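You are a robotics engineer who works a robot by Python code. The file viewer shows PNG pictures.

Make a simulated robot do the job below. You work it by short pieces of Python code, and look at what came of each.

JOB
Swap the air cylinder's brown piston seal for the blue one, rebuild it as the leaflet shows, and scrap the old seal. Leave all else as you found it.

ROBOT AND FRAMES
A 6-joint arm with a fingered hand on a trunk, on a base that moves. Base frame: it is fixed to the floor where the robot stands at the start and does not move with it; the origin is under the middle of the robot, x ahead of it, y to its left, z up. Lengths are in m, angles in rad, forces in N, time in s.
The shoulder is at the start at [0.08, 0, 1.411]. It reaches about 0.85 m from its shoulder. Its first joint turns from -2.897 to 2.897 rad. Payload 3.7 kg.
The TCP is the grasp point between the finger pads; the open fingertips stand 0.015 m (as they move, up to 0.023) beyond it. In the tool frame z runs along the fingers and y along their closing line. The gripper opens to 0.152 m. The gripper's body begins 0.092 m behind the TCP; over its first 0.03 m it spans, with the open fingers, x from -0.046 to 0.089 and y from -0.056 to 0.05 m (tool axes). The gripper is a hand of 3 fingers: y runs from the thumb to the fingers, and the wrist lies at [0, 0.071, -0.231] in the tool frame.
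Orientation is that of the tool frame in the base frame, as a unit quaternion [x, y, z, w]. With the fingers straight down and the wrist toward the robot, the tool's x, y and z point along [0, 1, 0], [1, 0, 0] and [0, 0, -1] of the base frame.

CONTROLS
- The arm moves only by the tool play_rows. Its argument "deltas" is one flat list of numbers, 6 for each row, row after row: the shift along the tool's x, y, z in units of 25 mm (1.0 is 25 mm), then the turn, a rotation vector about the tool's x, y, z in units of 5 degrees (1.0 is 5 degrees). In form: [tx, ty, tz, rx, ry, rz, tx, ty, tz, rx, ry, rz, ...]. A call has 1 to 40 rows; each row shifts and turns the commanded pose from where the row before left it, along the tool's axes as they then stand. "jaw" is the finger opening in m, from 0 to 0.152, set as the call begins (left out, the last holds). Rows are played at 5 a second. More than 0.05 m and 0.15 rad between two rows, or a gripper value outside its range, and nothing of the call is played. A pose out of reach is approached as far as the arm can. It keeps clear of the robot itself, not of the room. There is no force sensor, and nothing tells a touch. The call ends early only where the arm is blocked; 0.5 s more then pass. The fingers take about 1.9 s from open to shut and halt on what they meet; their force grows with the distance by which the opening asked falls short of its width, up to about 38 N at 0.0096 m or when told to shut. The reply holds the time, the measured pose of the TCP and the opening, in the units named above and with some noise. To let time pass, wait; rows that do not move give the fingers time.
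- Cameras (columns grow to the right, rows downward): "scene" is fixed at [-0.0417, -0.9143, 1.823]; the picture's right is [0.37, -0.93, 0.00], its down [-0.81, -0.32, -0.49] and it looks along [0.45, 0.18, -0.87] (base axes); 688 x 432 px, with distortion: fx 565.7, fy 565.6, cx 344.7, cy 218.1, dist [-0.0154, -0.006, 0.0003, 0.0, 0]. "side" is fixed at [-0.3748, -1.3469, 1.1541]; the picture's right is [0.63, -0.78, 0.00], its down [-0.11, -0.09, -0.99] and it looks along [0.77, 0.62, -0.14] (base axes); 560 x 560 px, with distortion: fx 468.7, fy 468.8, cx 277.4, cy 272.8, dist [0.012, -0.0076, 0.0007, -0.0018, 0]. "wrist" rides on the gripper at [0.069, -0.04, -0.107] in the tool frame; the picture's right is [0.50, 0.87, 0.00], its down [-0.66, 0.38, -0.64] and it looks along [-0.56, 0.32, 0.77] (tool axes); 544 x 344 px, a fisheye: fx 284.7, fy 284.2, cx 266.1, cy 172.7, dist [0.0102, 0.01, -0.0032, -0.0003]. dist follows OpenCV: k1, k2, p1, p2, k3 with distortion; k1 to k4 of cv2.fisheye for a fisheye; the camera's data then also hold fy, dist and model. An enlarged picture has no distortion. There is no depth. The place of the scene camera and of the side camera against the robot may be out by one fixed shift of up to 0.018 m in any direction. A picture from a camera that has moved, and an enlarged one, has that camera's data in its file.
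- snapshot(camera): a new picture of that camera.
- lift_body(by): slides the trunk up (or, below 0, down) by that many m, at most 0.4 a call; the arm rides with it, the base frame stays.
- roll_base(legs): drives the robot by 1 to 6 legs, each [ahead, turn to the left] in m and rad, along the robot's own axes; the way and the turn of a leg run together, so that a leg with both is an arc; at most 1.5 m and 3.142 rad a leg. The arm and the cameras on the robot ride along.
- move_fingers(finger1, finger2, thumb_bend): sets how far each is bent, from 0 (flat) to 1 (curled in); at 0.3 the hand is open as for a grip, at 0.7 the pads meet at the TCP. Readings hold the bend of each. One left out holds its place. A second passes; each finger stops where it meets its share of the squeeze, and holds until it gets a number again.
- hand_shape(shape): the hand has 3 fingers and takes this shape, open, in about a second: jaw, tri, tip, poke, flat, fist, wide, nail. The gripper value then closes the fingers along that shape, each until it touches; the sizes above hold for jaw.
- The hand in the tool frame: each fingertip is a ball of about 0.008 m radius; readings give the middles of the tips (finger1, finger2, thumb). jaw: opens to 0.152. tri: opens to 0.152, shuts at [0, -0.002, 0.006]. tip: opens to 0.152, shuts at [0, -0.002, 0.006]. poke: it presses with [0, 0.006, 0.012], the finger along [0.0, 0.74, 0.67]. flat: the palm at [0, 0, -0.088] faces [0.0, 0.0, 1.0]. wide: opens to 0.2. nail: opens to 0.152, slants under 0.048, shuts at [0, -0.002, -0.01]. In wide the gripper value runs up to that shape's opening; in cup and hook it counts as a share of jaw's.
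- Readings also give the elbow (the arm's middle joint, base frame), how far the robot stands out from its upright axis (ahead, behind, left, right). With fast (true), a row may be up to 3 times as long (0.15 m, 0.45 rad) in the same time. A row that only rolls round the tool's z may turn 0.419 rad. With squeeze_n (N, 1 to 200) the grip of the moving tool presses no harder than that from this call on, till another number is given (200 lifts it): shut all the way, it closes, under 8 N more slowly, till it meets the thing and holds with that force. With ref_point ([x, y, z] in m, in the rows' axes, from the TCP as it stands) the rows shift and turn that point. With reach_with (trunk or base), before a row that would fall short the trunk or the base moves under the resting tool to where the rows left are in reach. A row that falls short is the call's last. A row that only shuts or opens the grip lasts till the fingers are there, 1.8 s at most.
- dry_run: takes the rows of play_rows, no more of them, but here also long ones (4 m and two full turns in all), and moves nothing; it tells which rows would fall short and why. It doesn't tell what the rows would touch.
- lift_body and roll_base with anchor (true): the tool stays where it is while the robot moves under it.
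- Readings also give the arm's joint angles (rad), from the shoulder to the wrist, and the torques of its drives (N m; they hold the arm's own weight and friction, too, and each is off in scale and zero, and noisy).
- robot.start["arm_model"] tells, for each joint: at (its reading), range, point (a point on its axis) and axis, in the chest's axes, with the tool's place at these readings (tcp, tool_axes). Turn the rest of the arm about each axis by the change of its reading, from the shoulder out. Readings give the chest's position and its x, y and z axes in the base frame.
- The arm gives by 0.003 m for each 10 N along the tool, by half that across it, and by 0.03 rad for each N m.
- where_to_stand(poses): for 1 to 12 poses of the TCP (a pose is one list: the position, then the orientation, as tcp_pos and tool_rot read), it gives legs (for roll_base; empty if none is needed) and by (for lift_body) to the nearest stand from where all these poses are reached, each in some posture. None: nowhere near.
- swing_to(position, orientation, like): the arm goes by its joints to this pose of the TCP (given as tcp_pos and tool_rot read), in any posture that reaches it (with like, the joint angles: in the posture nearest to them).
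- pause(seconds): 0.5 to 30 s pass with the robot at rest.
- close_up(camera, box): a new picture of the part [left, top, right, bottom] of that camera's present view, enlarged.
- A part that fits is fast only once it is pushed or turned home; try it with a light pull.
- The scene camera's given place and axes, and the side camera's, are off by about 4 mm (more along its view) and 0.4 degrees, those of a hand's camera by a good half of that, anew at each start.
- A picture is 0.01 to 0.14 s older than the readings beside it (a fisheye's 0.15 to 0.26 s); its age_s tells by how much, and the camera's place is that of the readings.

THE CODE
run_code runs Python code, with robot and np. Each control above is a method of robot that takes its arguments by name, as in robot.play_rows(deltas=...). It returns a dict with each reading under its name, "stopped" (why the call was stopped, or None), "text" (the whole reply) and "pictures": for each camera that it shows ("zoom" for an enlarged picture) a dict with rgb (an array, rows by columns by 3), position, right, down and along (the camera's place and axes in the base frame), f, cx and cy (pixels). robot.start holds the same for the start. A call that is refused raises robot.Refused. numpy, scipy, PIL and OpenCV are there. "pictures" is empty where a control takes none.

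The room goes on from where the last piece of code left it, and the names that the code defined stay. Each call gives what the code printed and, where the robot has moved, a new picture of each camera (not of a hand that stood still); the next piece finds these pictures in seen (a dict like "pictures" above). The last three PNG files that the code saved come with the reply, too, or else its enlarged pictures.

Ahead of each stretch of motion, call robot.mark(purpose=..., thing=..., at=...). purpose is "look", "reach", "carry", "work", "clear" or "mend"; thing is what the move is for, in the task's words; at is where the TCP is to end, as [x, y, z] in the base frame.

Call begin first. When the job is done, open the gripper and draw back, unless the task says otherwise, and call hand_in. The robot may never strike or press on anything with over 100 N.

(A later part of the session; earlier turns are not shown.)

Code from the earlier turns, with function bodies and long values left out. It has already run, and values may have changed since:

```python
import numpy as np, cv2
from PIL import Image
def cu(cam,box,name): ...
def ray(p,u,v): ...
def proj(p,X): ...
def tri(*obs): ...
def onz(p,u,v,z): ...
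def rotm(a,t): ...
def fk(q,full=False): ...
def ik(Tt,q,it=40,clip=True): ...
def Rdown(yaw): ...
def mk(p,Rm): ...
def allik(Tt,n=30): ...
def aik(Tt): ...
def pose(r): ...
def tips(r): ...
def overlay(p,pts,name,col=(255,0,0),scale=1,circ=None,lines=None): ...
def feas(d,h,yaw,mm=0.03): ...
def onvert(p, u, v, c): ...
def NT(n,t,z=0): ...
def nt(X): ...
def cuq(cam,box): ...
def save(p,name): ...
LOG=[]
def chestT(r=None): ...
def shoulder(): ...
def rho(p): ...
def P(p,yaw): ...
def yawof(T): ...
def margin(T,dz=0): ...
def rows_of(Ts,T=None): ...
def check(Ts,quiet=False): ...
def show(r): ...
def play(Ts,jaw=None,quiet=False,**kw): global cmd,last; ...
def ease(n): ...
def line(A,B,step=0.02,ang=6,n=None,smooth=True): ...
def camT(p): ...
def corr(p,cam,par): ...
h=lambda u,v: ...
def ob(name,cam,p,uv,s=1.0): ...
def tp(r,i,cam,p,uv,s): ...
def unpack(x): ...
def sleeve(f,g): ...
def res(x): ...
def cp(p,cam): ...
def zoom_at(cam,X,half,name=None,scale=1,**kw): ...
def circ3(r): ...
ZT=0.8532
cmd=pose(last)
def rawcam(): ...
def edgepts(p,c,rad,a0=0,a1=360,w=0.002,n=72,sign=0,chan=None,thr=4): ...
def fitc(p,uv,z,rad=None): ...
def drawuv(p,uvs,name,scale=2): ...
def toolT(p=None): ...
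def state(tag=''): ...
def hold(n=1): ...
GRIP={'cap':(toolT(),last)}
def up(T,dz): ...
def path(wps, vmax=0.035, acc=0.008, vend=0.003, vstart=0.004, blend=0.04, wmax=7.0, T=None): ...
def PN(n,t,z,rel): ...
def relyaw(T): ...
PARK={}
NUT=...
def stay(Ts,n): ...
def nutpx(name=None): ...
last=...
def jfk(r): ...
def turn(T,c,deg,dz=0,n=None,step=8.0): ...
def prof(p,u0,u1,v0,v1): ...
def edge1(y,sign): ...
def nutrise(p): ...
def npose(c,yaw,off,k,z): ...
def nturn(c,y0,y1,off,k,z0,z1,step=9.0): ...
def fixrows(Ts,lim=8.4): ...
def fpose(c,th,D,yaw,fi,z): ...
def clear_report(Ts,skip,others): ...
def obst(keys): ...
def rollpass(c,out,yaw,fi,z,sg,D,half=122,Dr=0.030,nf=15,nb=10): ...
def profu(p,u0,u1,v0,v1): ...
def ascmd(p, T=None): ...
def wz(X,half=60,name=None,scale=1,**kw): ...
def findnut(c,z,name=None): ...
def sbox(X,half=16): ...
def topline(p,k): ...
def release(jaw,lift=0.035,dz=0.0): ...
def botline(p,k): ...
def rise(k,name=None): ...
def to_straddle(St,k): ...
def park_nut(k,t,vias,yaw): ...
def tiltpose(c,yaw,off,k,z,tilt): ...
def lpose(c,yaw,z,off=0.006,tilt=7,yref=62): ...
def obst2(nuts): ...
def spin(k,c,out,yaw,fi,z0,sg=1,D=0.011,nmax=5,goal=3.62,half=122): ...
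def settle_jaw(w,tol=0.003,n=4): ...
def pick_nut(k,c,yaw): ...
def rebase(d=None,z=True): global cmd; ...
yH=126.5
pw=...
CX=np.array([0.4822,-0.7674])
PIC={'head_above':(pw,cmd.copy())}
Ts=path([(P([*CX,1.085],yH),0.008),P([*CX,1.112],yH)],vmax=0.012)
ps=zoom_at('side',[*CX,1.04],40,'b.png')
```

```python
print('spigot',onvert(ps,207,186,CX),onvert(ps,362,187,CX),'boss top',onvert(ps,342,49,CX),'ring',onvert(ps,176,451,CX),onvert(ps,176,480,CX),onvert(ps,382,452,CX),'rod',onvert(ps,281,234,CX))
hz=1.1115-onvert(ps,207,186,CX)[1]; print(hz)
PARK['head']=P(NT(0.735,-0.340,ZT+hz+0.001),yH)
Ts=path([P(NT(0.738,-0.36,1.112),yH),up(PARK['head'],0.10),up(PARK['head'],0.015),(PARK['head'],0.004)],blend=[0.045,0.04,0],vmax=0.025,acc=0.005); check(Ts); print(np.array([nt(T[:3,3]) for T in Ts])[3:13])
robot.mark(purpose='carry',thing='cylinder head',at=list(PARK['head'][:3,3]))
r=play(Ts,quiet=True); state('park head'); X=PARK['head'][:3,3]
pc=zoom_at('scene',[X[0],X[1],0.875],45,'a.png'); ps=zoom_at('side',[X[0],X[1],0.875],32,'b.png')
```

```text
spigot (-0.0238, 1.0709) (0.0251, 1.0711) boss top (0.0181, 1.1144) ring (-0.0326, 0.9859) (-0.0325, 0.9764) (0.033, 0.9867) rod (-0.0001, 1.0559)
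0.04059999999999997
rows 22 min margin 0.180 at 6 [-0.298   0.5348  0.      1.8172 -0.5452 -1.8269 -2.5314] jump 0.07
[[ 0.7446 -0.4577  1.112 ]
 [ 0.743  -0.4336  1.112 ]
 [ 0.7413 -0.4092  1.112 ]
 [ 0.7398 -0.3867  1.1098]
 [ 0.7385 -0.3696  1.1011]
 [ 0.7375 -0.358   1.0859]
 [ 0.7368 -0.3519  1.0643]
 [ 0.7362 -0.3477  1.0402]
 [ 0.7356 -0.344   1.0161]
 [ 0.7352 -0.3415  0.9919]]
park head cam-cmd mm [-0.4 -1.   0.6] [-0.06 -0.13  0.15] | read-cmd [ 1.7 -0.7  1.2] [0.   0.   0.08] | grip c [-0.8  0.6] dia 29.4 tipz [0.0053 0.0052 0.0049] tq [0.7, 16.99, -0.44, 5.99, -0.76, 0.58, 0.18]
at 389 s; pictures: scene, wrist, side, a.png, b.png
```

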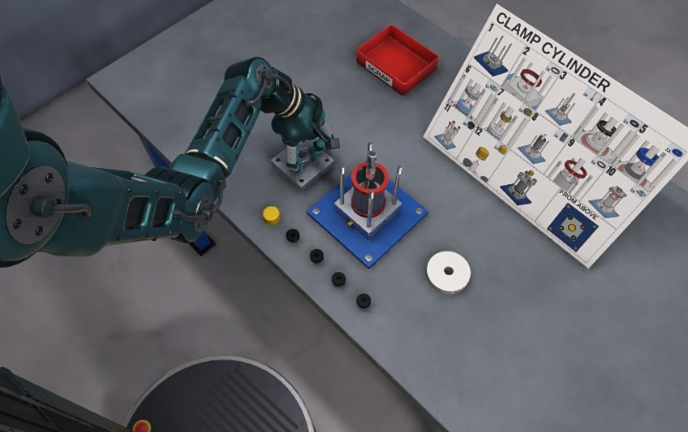

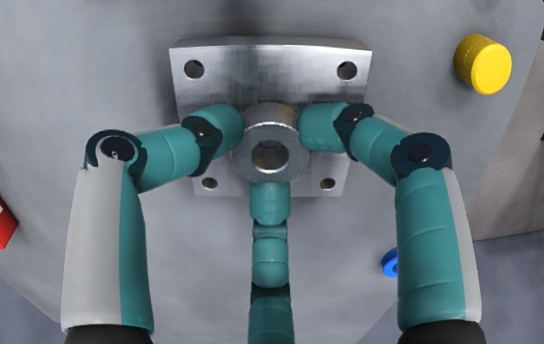

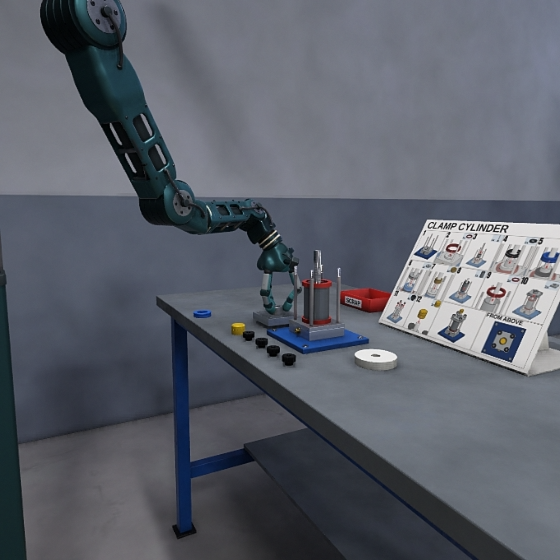

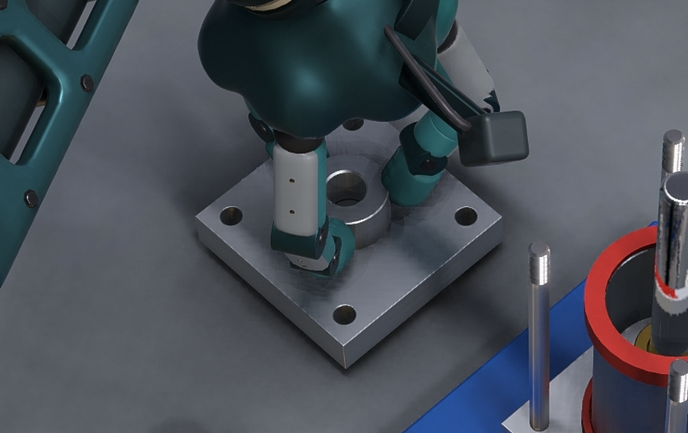

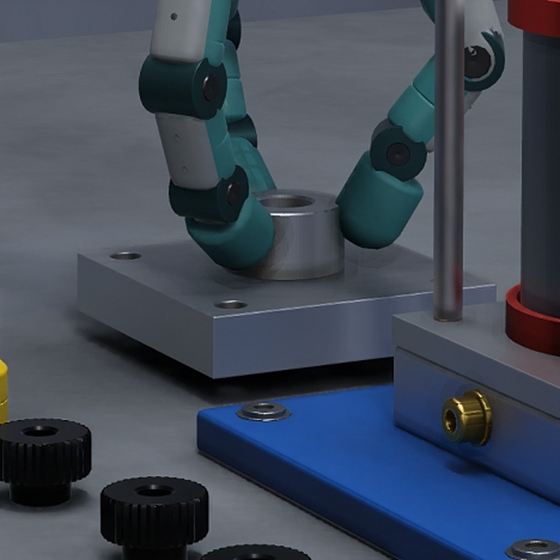

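```python
print('head width reading',last['gripper_width'])
PARK['head']=up(cmd,-0.002)
release(0.05,lift=0.04,dz=-0.002)
PIC['head_park']=(cuq('wrist',[130,0,410,280]),cmd.copy())
OFF=0.009
def rpose(z,c=None,yaw=126.5,off=OFF): return npose(CX if c is None else c,yaw,off,1,z)
Ts=path([P(NT(0.738,-0.36,1.08),yH),rpose(1.088)],blend=0.06,vstart=0.01); check(Ts); print(np.array([nt(T[:3,3]) for T in Ts])[4:10])
robot.mark(purpose='reach',thing='upper red ring',at=list(rpose(0.9885)[:3,3]))
r=play(Ts,jaw=0.078,squeeze_n=9,quiet=True)
def bend_of(r): return 0.3+(0.084-r)/0.19
def radii(r=None): f=np.array((r or last)['fingertips']); return np.hypot(f[:,0],f[:,1])
def fingers(r1=None,r2=None,rt=None):
    global last
    a={k:float(bend_of(v)) for k,v in (('finger1',r1),('finger2',r2),('thumb_bend',rt)) if v is not None}
    last=robot.move_fingers(**a); LOG.append(last); print('t',last['time_s'],'bend',last['bend'],'radii',radii(),'z',np.array(last['fingertips'])[:,2],last['stopped']); return last
fingers(r2=0.035); state('above ring')
pw=wz([*CX,0.99],75,'a.png',2,circ=[([*CX,0.9866],0.0328),([*CX,1.056],0.007)]+[([*NUT[k][:2],1.0187],0.003) for k in 'FRBL'])
```

```text
head width reading 0.0333
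rows 12 min margin 0.265 at 6 [-0.2578  0.4771  0.      1.7935 -0.5145 -1.7422 -2.5157] jump 0.09
[[ 0.7378 -0.3617  1.0518]
 [ 0.7392 -0.3787  1.0707]
 [ 0.7411 -0.4035  1.0812]
 [ 0.7434 -0.435   1.0842]
 [ 0.7453 -0.4624  1.0857]
 [ 0.7468 -0.4828  1.0869]]
t 395.8 bend [0.49, 0.54, 0.49] radii [0.0481 0.0389 0.0469] z [0.0061 0.0064 0.0066] None
above ring cam-cmd mm [-2.   1.1  3.2] [-0.12 -0.12  0.14] | read-cmd [-0.5  0.2  3. ] [ 0.07 -0.22  0.12] | grip c [ 5.5 -2.4] dia 73.6 tipz [0.0061 0.0064 0.0066] tq [0.98, 14.49, -0.09, 4.12, -0.28, 0.62, 0.12]
at 396 s; pictures: scene, wrist, side, a.png
```

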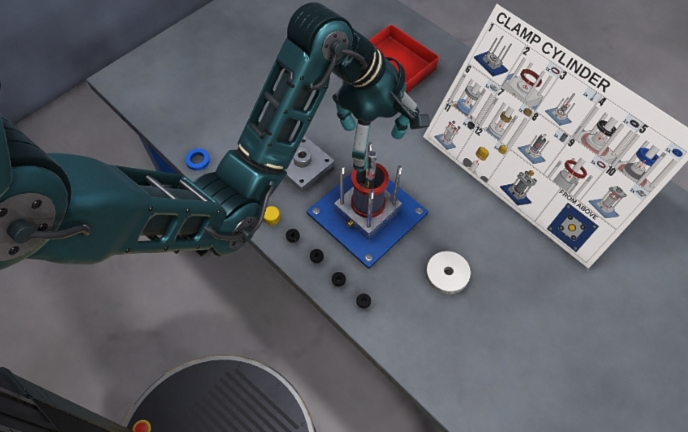

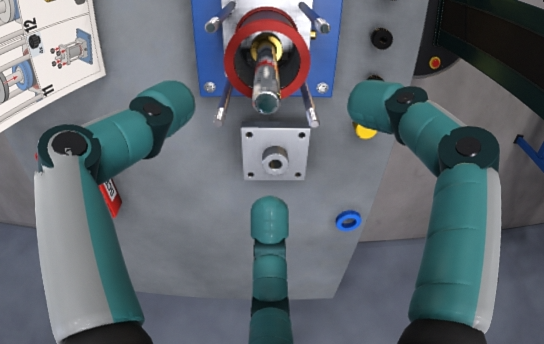

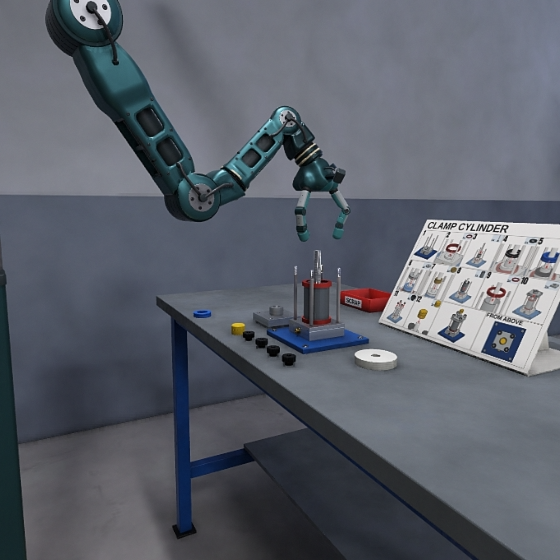

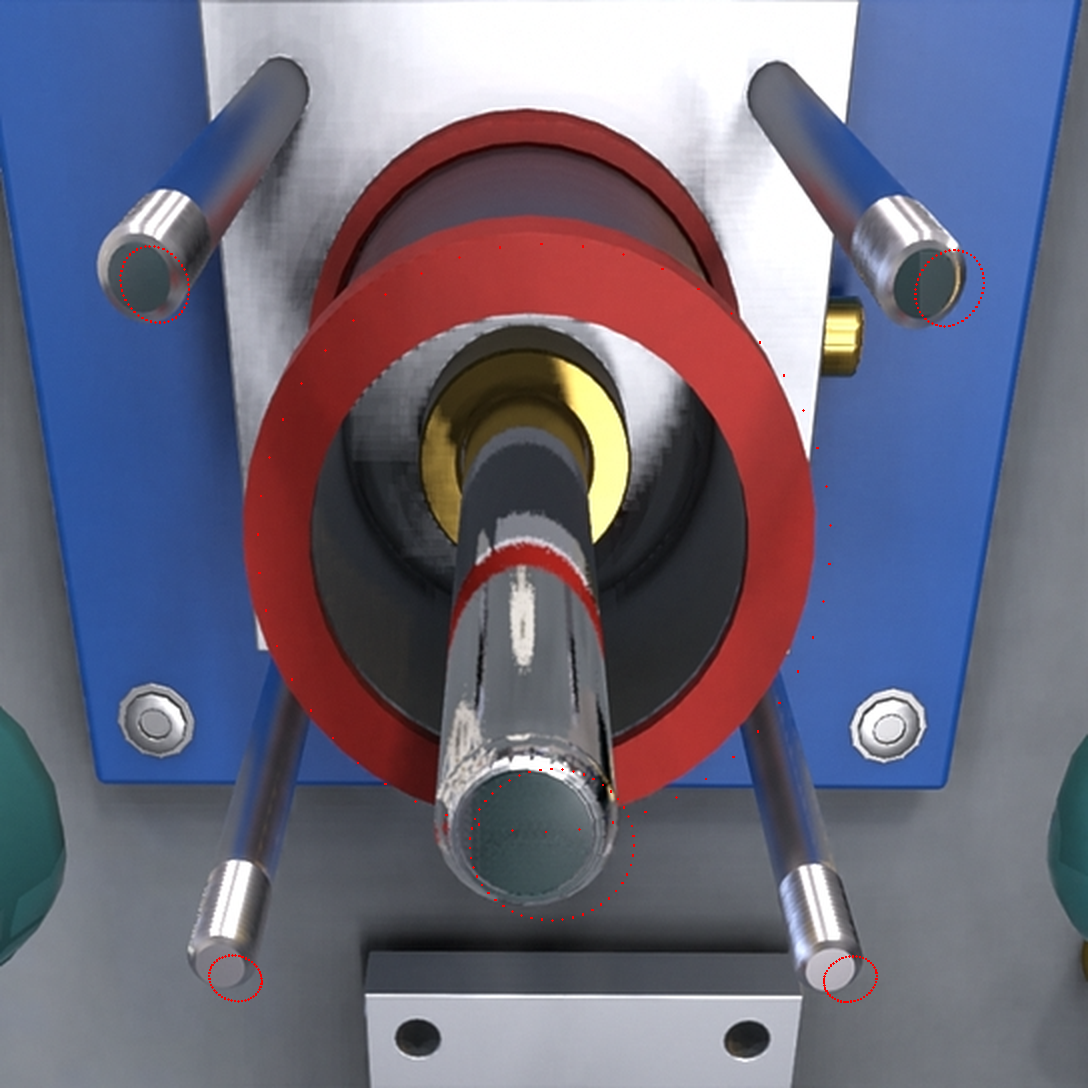

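```python
rebase(np.array([-0.0012,0.0005,0]))
r=play(path([(rpose(1.05),0.012),(rpose(1.005),0.010),(rpose(0.9885),0.005)]),quiet=True); state('at ring'); print(radii())
PIC['ring_open']=(cuq('wrist',[130,0,410,280]),cmd.copy()); overlay(ascmd(PIC['ring_open'][0]),None,'a.png',scale=2,circ=[([*CX,0.9866],0.0328)]+[([*NUT[k][:2],1.0187],0.003) for k in 'FRBL'])
ps=zoom_at('side',[*CX,1.0],36,'b.png')
```

```text
rebased by [-1.2  0.5  0. ]
at ring cam-cmd mm [ 0.5 -0.4  2.7] [-0.15 -0.05  0.08] | read-cmd [ 1.1 -1.8  1.9] [-0.07 -0.14  0.22] | grip c [ 6.5 -3.1] dia 72.7 tipz [0.0061 0.006  0.0066] tq [1.11, 13.06, -0.07, 4.71, -0.27, 0.66, 0.14]
[0.0481 0.0372 0.0469]
at 399 s; pictures: scene, wrist, side, a.png, b.png
```

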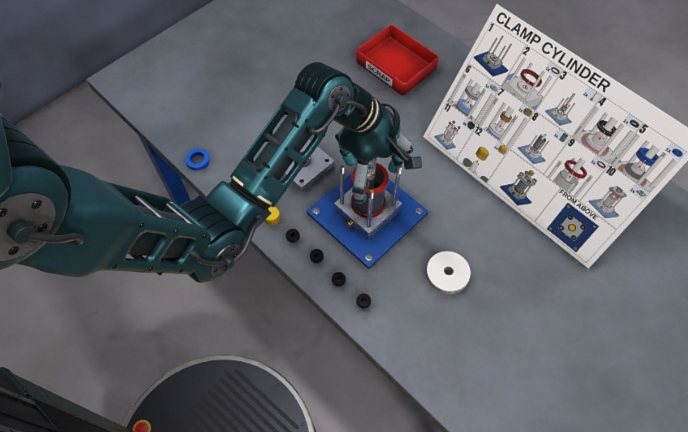

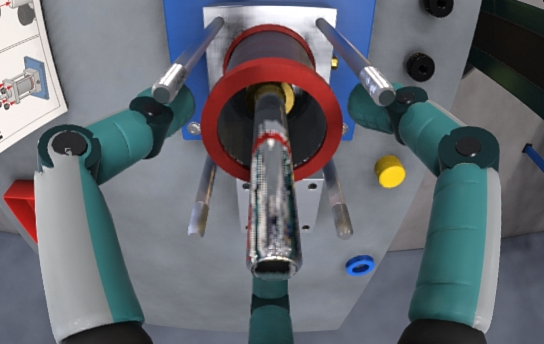

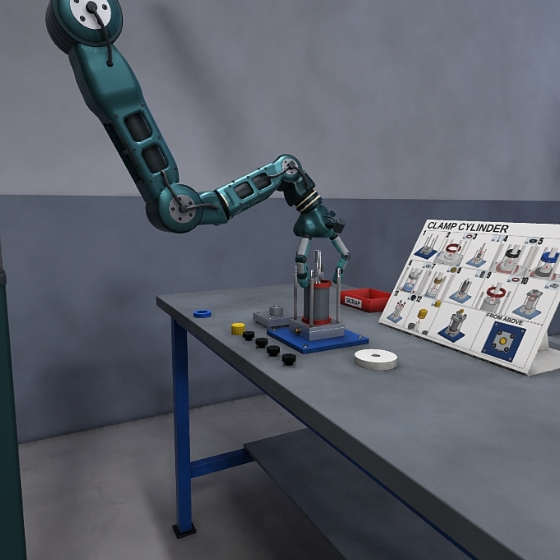

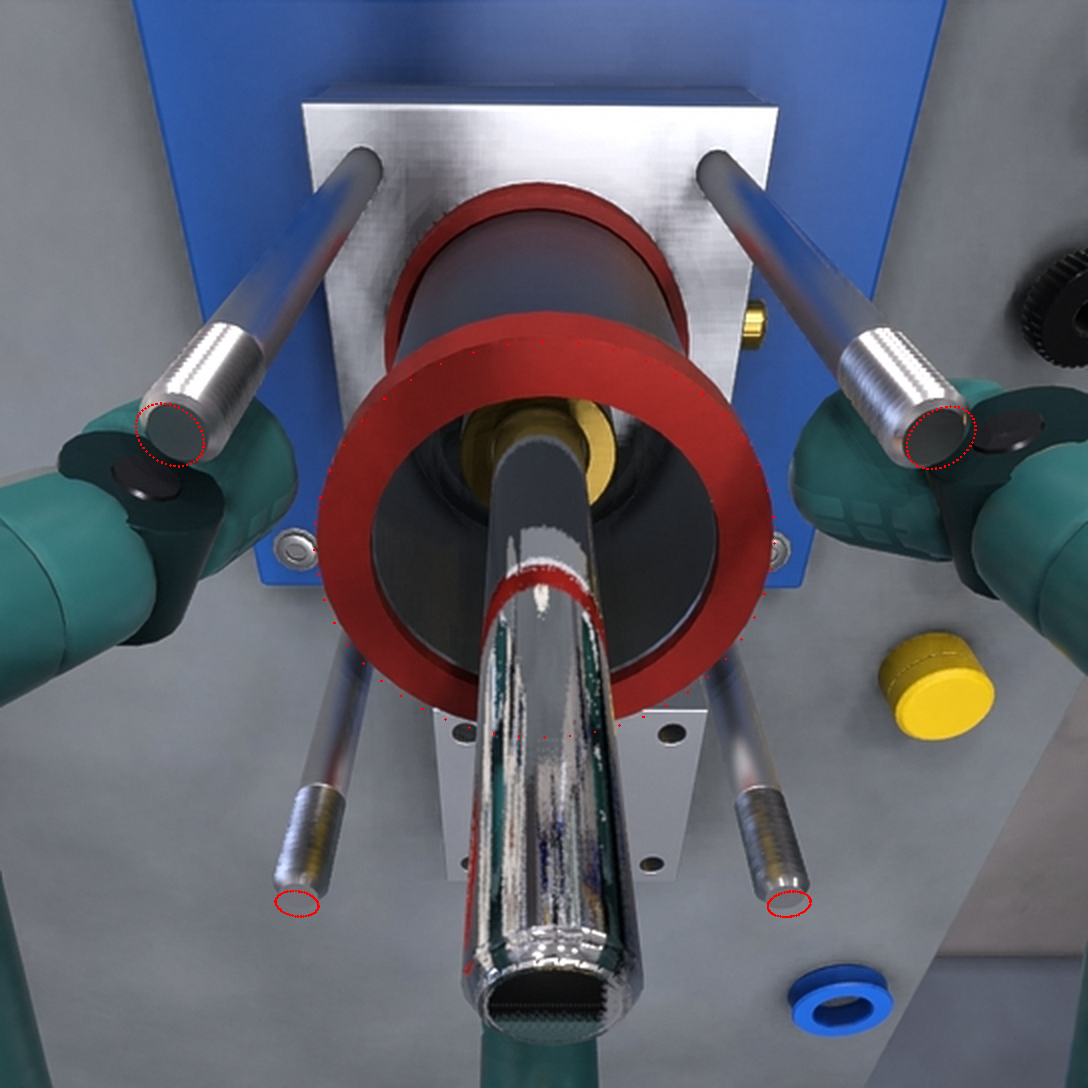

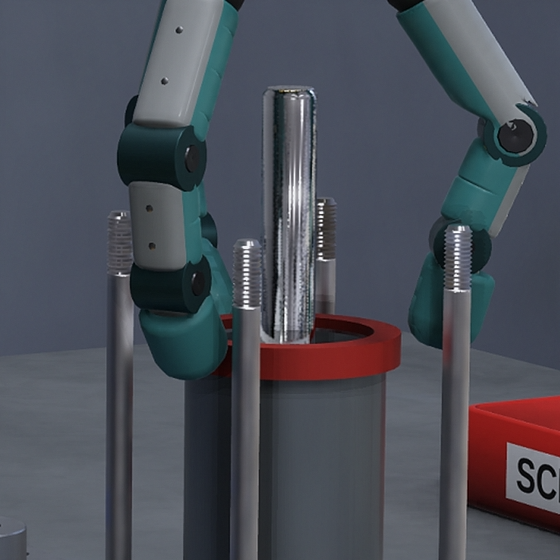

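```python
rebase(np.array([0,0,0.0024]))
r=play([rpose(0.9885)],quiet=True)
fingers(0.0365,0.024,0.0365); state('ring grip')
PIC['ring_grip']=(cuq('wrist',[130,0,410,280]),cmd.copy()); overlay(ascmd(PIC['ring_grip'][0]),None,'a.png',scale=2,circ=[([*CX,0.9866],0.0328)]+[([*NUT[k][:2],1.0187],0.003) for k in 'FRBL'])
ps=zoom_at('side',[*CX,1.0],36,'b.png')
```

```text
rebased by [0.  0.  2.4]
t 400.3 bend [0.52, 0.57, 0.56] radii [0.043  0.0324 0.037 ] z [0.0073 0.0077 0.0061] None
ring grip cam-cmd mm [-0.2 -0.9  0.9] [-0.2  -0.1   0.15] | read-cmd [ 1.1 -0.8  1.1] [-0.04 -0.25  0.22] | grip c [6.1 0.1] dia 59.4 tipz [0.0073 0.0077 0.0061] tq [1.27, 12.03, -0.07, 4.0, -0.11, 0.01, 0.05]
at 400 s; pictures: scene, wrist, side, a.png, b.png
```

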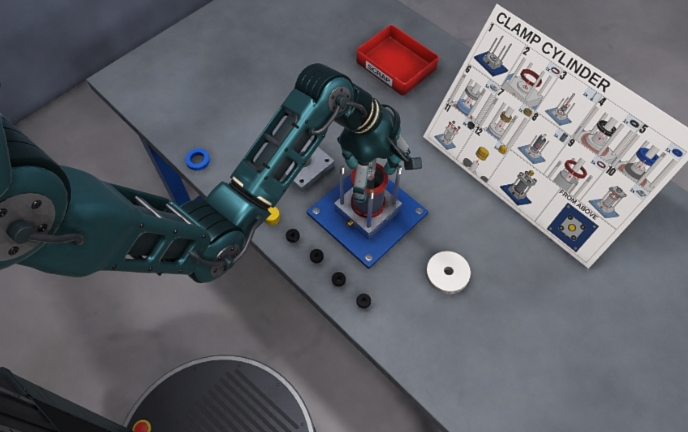

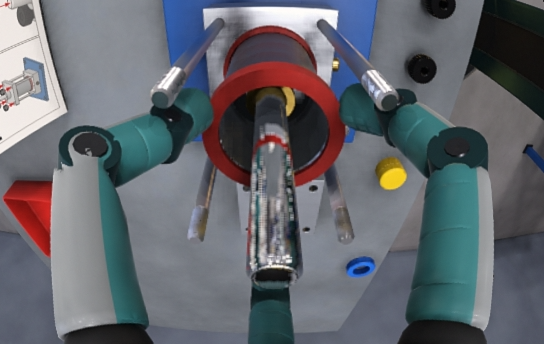

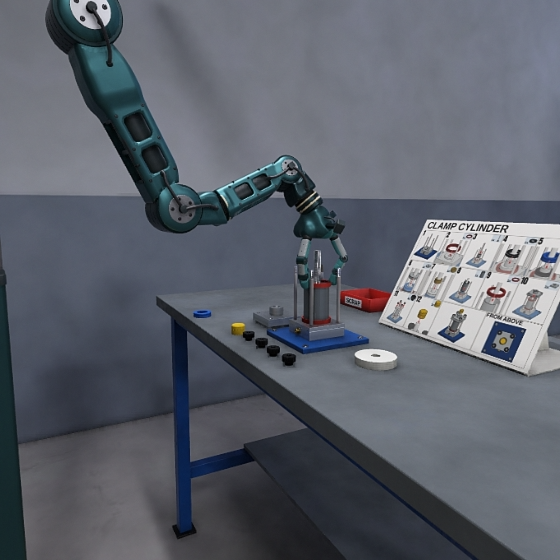

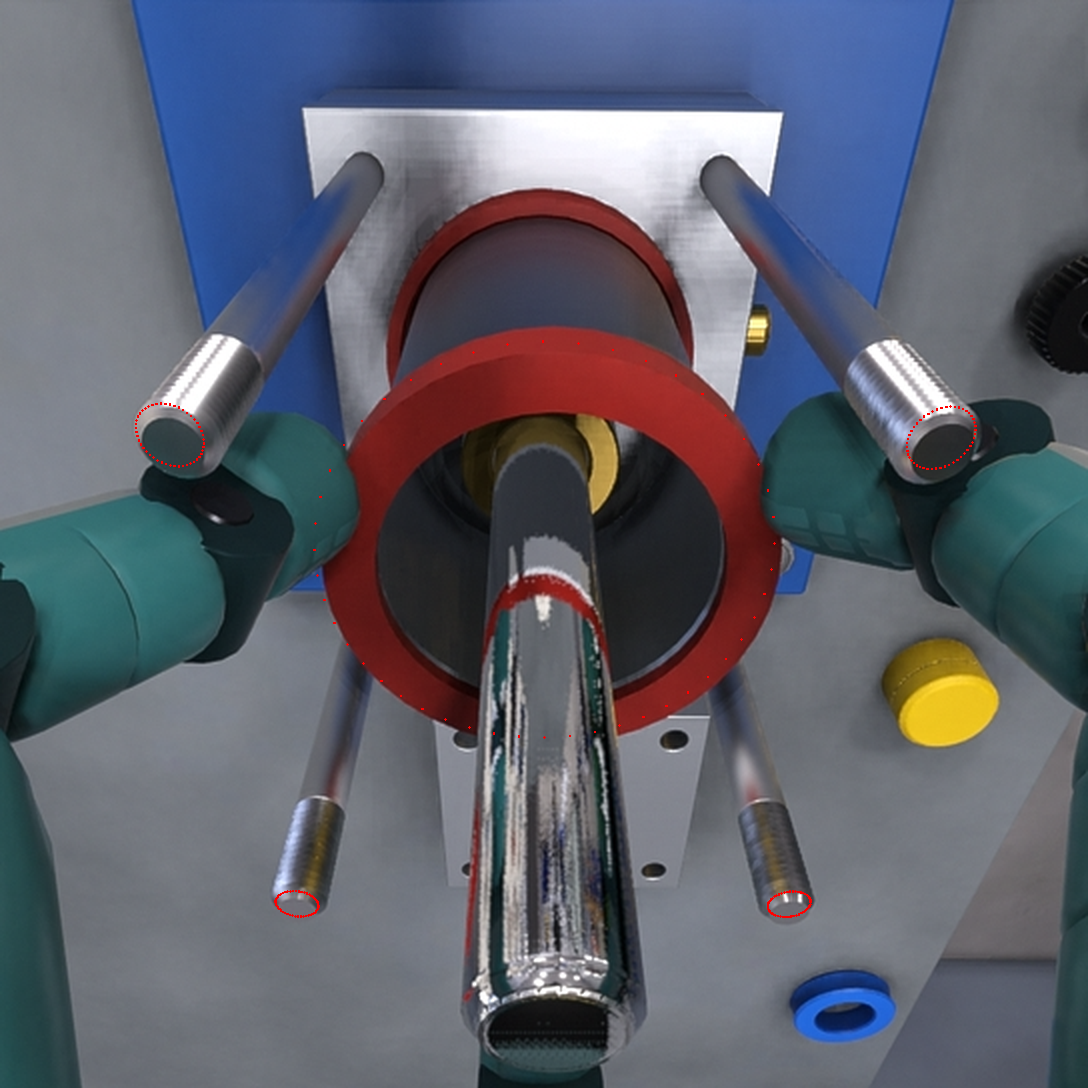

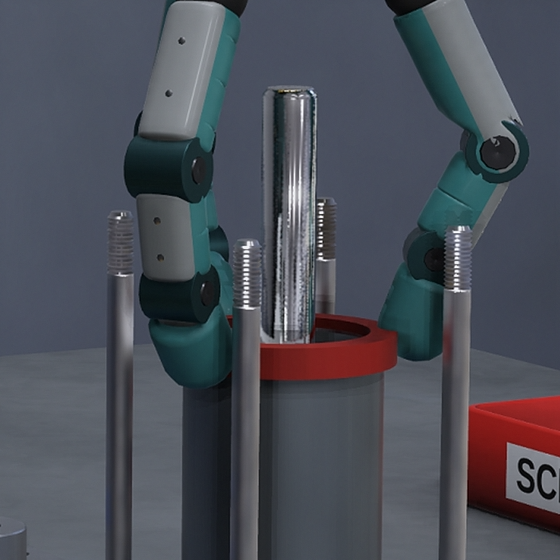

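```python
robot.mark(purpose='carry',thing='upper red ring',at=list(up(cmd,0.016)[:3,3]))
r=play(line(cmd,up(cmd,0.016),n=6),quiet=True); state('lift'); print(radii())
pw=cuq('wrist',[130,0,410,280]); save(pw,'a.png')
ps=zoom_at('side',[*CX,1.0],30,'b.png')
```

```text
lift cam-cmd mm [ 1.4  0.6 -2. ] [-0.12 -0.2   0.09] | read-cmd [ 3.2 -0.3 -1.6] [ 0.04 -0.11  0.08] | grip c [6.1 0.2] dia 59.3 tipz [0.0073 0.0077 0.0064] tq [0.83, 13.45, -0.25, 4.4, -0.38, 0.62, 0.06]
[0.043  0.0324 0.0369]
at 402 s; pictures: scene, wrist, side, a.png, b.png
```

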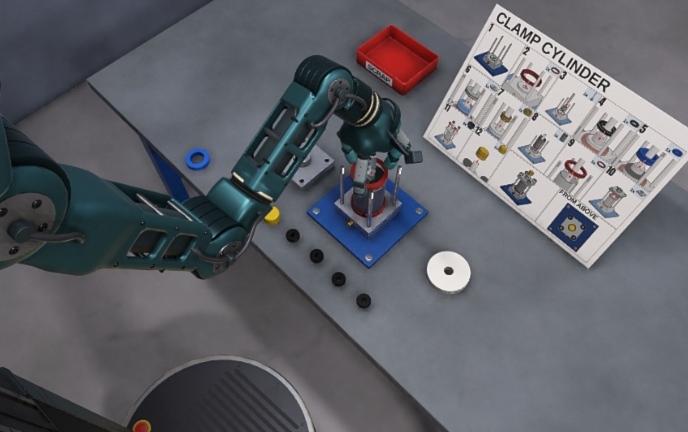

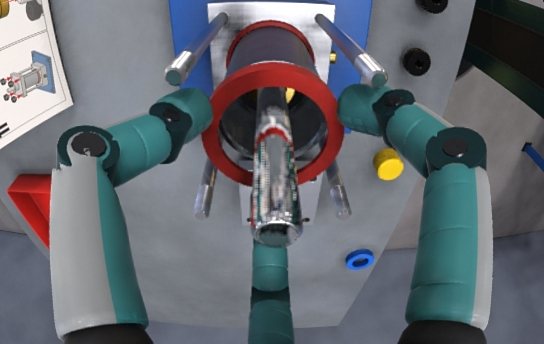

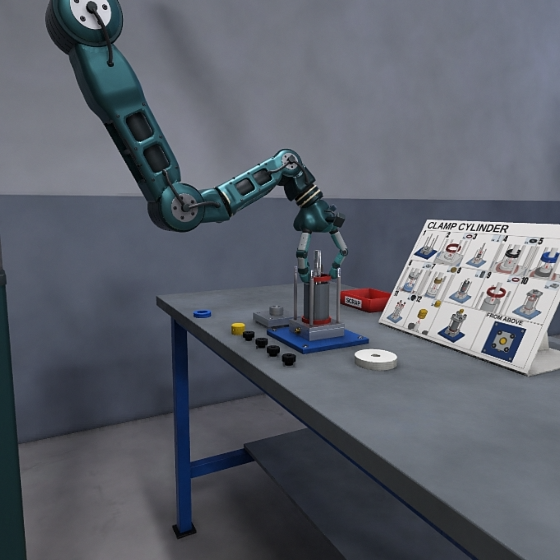

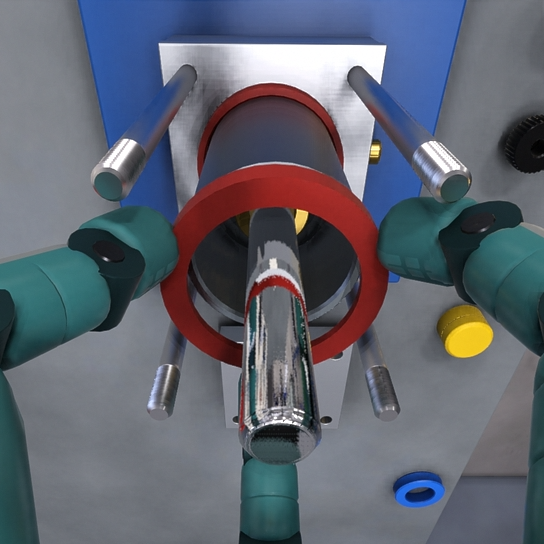

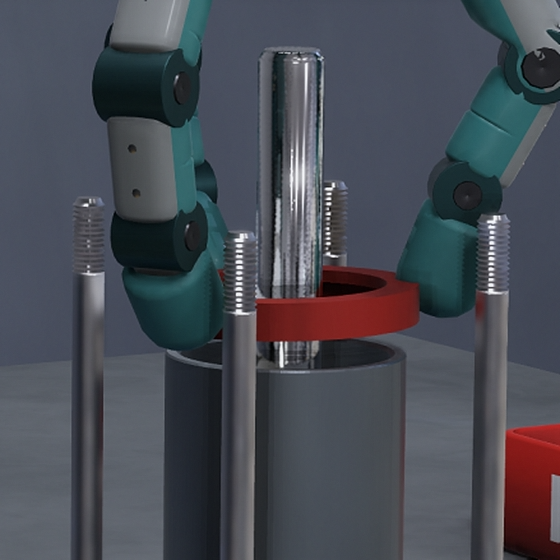

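```python
def at_offset(p,yaw,c):
    T=P(p,yaw); T[:3,3]-=T[:3,:3]@np.array([c[0],c[1],0]); return T
cg=circ3(last)[0]
PARK['ringc']=NT(0.612,-0.290); PARK['ring']=at_offset([*PARK['ringc'][:2],0.868],140,cg)
Ts=path([(rpose(1.09),0.014),P(NT(0.70,-0.40,1.09),134),up(PARK['ring'],0.11),up(PARK['ring'],0.015),(PARK['ring'],0.004)],blend=[0.015,0.05,0.05,0],vmax=0.03,acc=0.006); check(Ts); print(np.array([nt(T[:3,3]) for T in Ts])[5:14])
robot.mark(purpose='carry',thing='upper red ring',at=list(PARK['ring'][:3,3]))
r=play(Ts,quiet=True); state('park ring'); X=PARK['ringc']
ps=zoom_at('side',[X[0],X[1],0.865],22,'b.png',circ=[([X[0],X[1],ZT],0.0328)])
```

```text
rows 27 min margin 0.215 at 10 [-0.2414  0.3878  0.      1.9875 -0.4553 -1.7926 -2.6471] jump 0.08
[[ 0.7482 -0.5024  1.0771]
 [ 0.7465 -0.4988  1.0866]
 [ 0.7409 -0.4869  1.09  ]
 [ 0.7314 -0.4668  1.09  ]
 [ 0.7197 -0.4419  1.09  ]
 [ 0.7072 -0.4172  1.0867]
 [ 0.6942 -0.3947  1.0784]
 [ 0.6809 -0.3745  1.0649]
 [ 0.6673 -0.356   1.0474]]
park ring cam-cmd mm [ 2.4  0.5 -0.1] [-0.06 -0.05 -0.08] | read-cmd [ 3.1  0.8 -0.9] [ 0.05 -0.1   0.05] | grip c [ 6.1 -0.4] dia 60.0 tipz [0.0073 0.0077 0.0068] tq [1.34, 9.43, -0.24, 4.28, -0.46, 0.34, 0.02]
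at 408 s; pictures: scene, wrist, side, b.png
```

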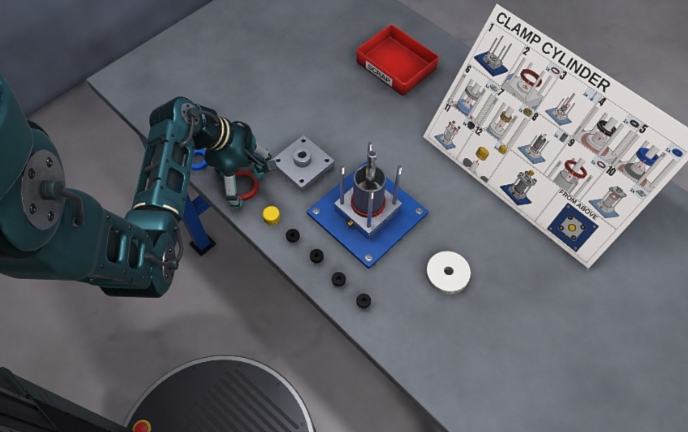

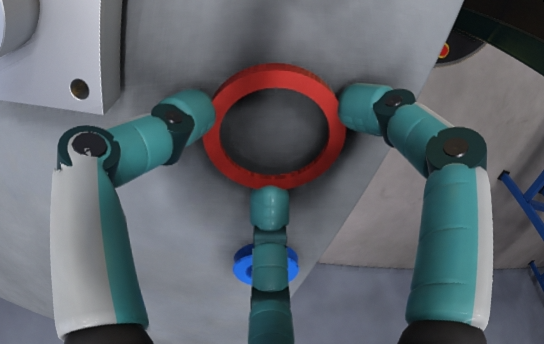

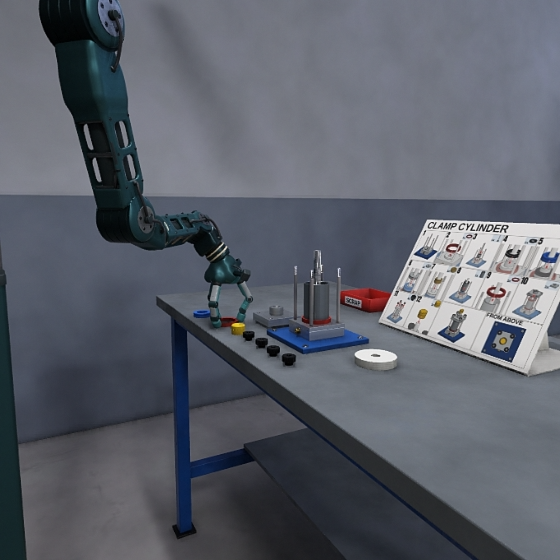

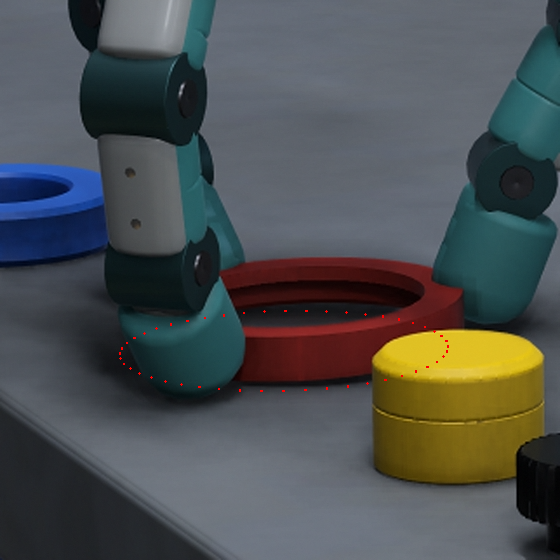

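```python
release(0.082,lift=0.04,dz=-0.0005)
Ts=path([P(NT(0.64,-0.33,1.03),138),P(NT(0.70,-0.42,1.092),132),rpose(1.088)],blend=[0.05,0.05],vstart=0.01); check(Ts)
robot.mark(purpose='reach',thing='cylinder tube',at=list(rpose(0.979)[:3,3]))
r=play(Ts,jaw=0.072,squeeze_n=20,quiet=True)
fingers(r2=0.031); state('above tube')
pw=wz([*CX,0.99],75,'a.png',2,circ=[([*CX,0.982],0.029),([*CX,1.056],0.007)]+[([*NUT[k][:2],1.0187],0.003) for k in 'FRBL'])
PIC['side_tube']=zoom_at('side',[*CX,0.95],42,'b.png')
```

```text
rows 14 min margin 0.204 at 8 [-0.2407  0.3646  0.      2.0185 -0.4618 -1.8027 -2.6446] jump 0.09
t 415.2 bend [0.51, 0.57, 0.51] radii [0.0442 0.0334 0.0443] z [0.0062 0.006  0.0063] None
above tube cam-cmd mm [ 1.3 -0.7 -3. ] [-0.23 -0.09  0.21] | read-cmd [ 1.8 -2.3 -1.6] [-0.18 -0.18  0.12] | grip c [ 6.6 -3.8] dia 66.0 tipz [0.0062 0.006  0.0063] tq [1.15, 14.49, -0.05, 4.55, -0.29, 0.61, 0.11]
at 415 s; pictures: scene, wrist, side, a.png, b.png
```

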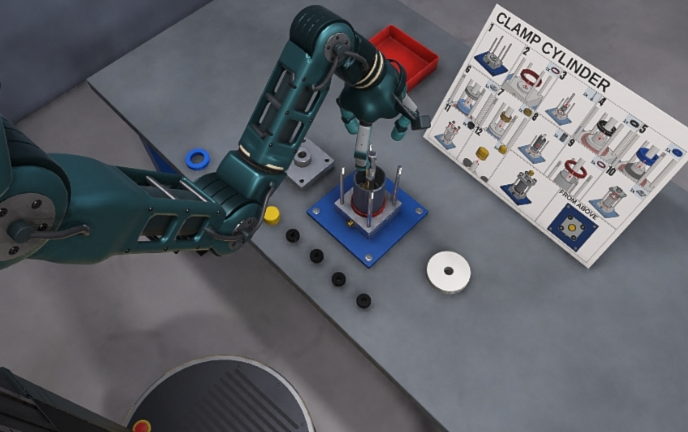

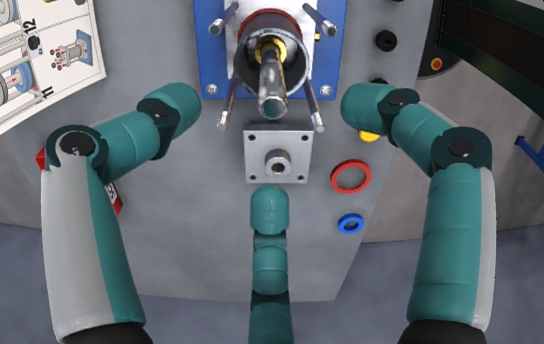

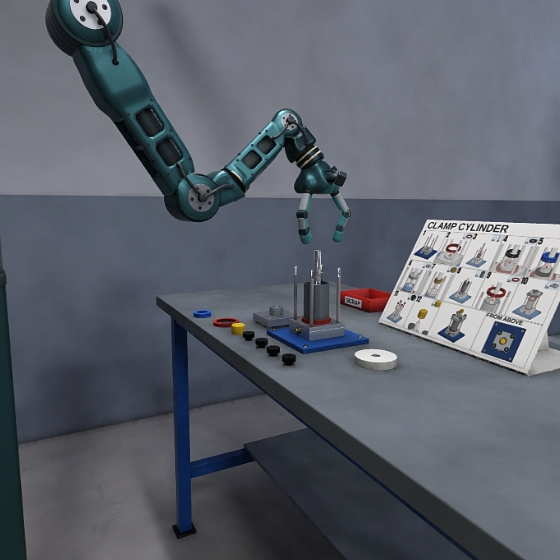

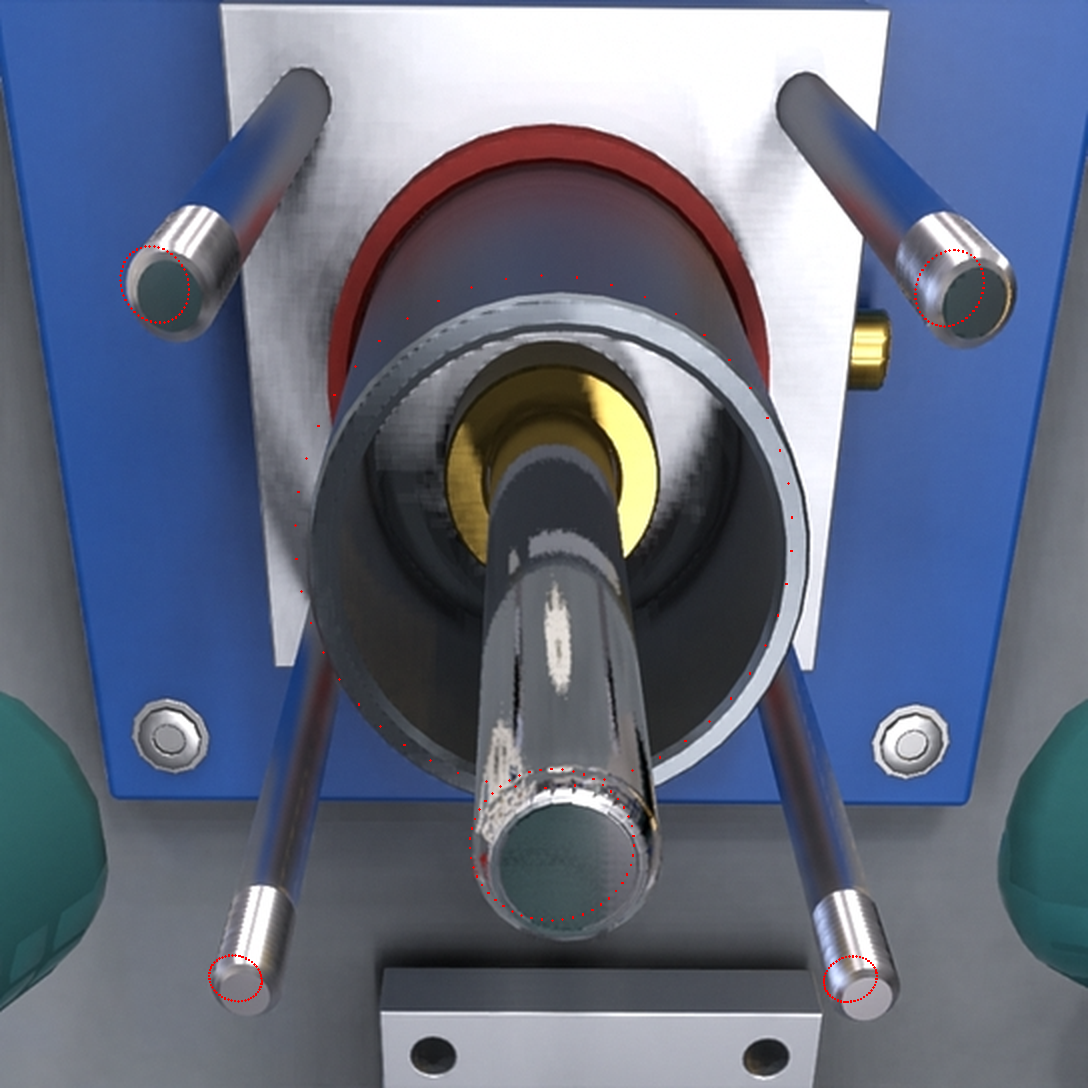

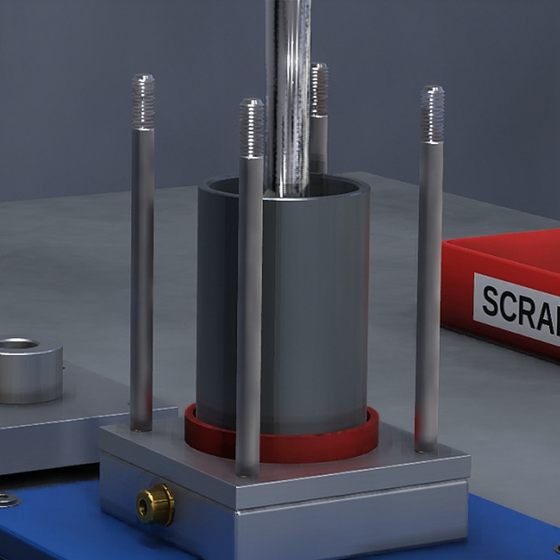

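```python
rebase(np.array([0.0012,-0.0008,-0.002]))
r=play(path([(rpose(1.05),0.012),(rpose(0.995),0.010),(rpose(0.979),0.005)]),quiet=True); state('at tube'); print(radii())
PIC['tube_open']=(cuq('wrist',[130,0,410,280]),cmd.copy()); overlay(ascmd(PIC['tube_open'][0]),None,'a.png',scale=2,circ=[([*CX,0.982],0.029)]+[([*NUT[k][:2],1.0187],0.003) for k in 'FRBL'])
ps=zoom_at('side',[*CX,1.015],36,'b.png')
```

```text
rebased by [ 1.2 -0.8 -2. ]
at tube cam-cmd mm [-0.2  2.7 -1.8] [-0.19 -0.07  0.2 ] | read-cmd [ 1.9  1.1 -0.4] [-0.18 -0.18  0.12] | grip c [ 6.6 -3.8] dia 66.0 tipz [0.0062 0.006  0.0063] tq [0.43, 12.73, 0.07, 4.82, -0.4, 0.65, 0.11]
[0.0442 0.0334 0.0443]
at 418 s; pictures: scene, wrist, side, a.png, b.png
```

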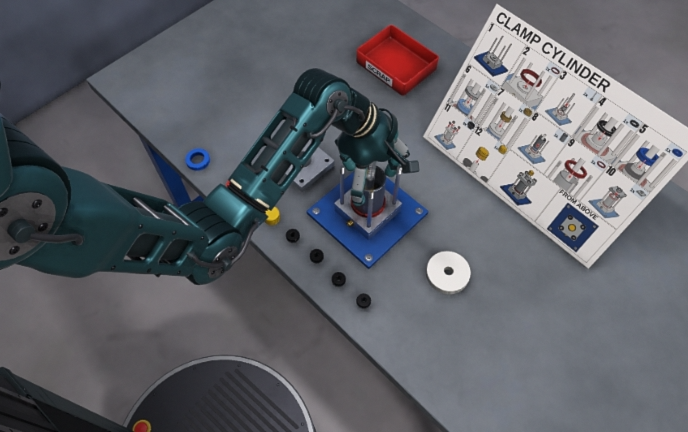

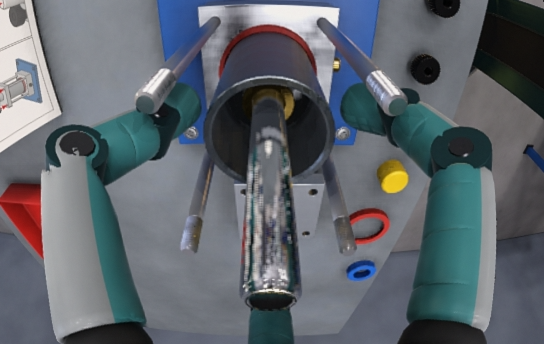

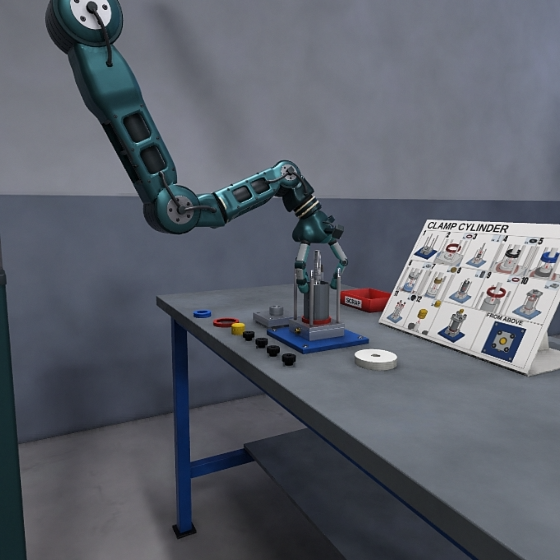

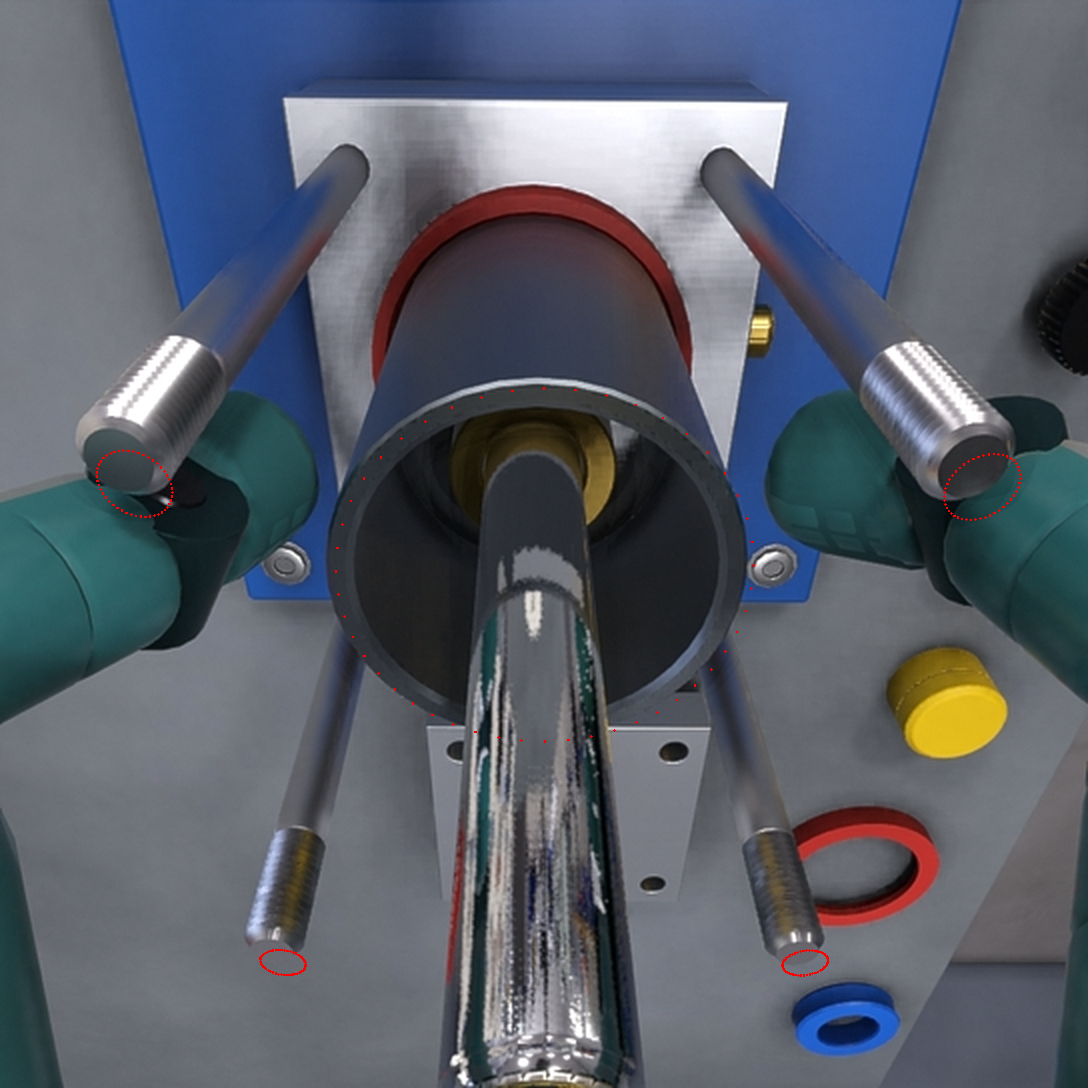

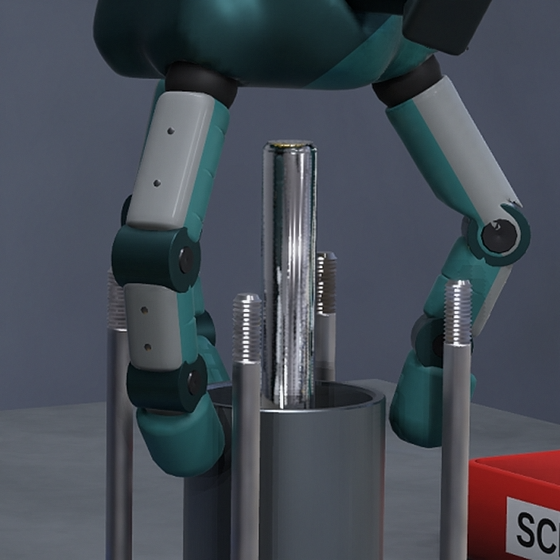

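```python
fingers(0.032,0.018,0.032); state('tube grip')
PIC['tube_grip']=(cuq('wrist',[130,0,410,280]),cmd.copy()); GRIP['tube']=(cmd.copy(),last); s0=zoom_at('side',[*CX,0.95],45)
robot.mark(purpose='carry',thing='cylinder tube',at=list(up(cmd,0.012)[:3,3]))
r=play(line(cmd,up(cmd,0.012),n=5),quiet=True); state('lift'); print(radii())
pw=cuq('wrist',[130,0,410,280]); Image.fromarray(np.hstack([PIC['tube_grip'][0]['rgb'],pw['rgb']])).save('a.png')
ps=zoom_at('side',[*CX,0.95],45); Image.fromarray(np.hstack([s0['rgb'],ps['rgb']])).save('b.png')
```

```text
t 419.2 bend [0.53, 0.6, 0.56] radii [0.04   0.0257 0.0347] z [0.0077 0.008  0.0059] None
tube grip cam-cmd mm [-0.8  1.5  1.2] [-0.23 -0.15  0.13] | read-cmd [ 1.5  1.  -0.6] [-0.29 -0.22 -0.03] | grip c [ 8.5 -1.8] dia 52.2 tipz [0.0077 0.008  0.0059] tq [0.36, 11.55, -0.38, 3.91, -0.14, -0.32, 0.07]
lift cam-cmd mm [ 1.  1. -0.] [-0.22 -0.28  0.17] | read-cmd [ 2.6  3.  -0.6] [-0.15 -0.29  0.12] | grip c [10.2  2. ] dia 52.5 tipz [0.008  0.008  0.0048] tq [0.8, 13.77, -0.47, 4.58, -0.51, 0.1, -0.04]
[0.0439 0.0257 0.0307]
at 421 s; pictures: scene, wrist, side, a.png, b.png
```

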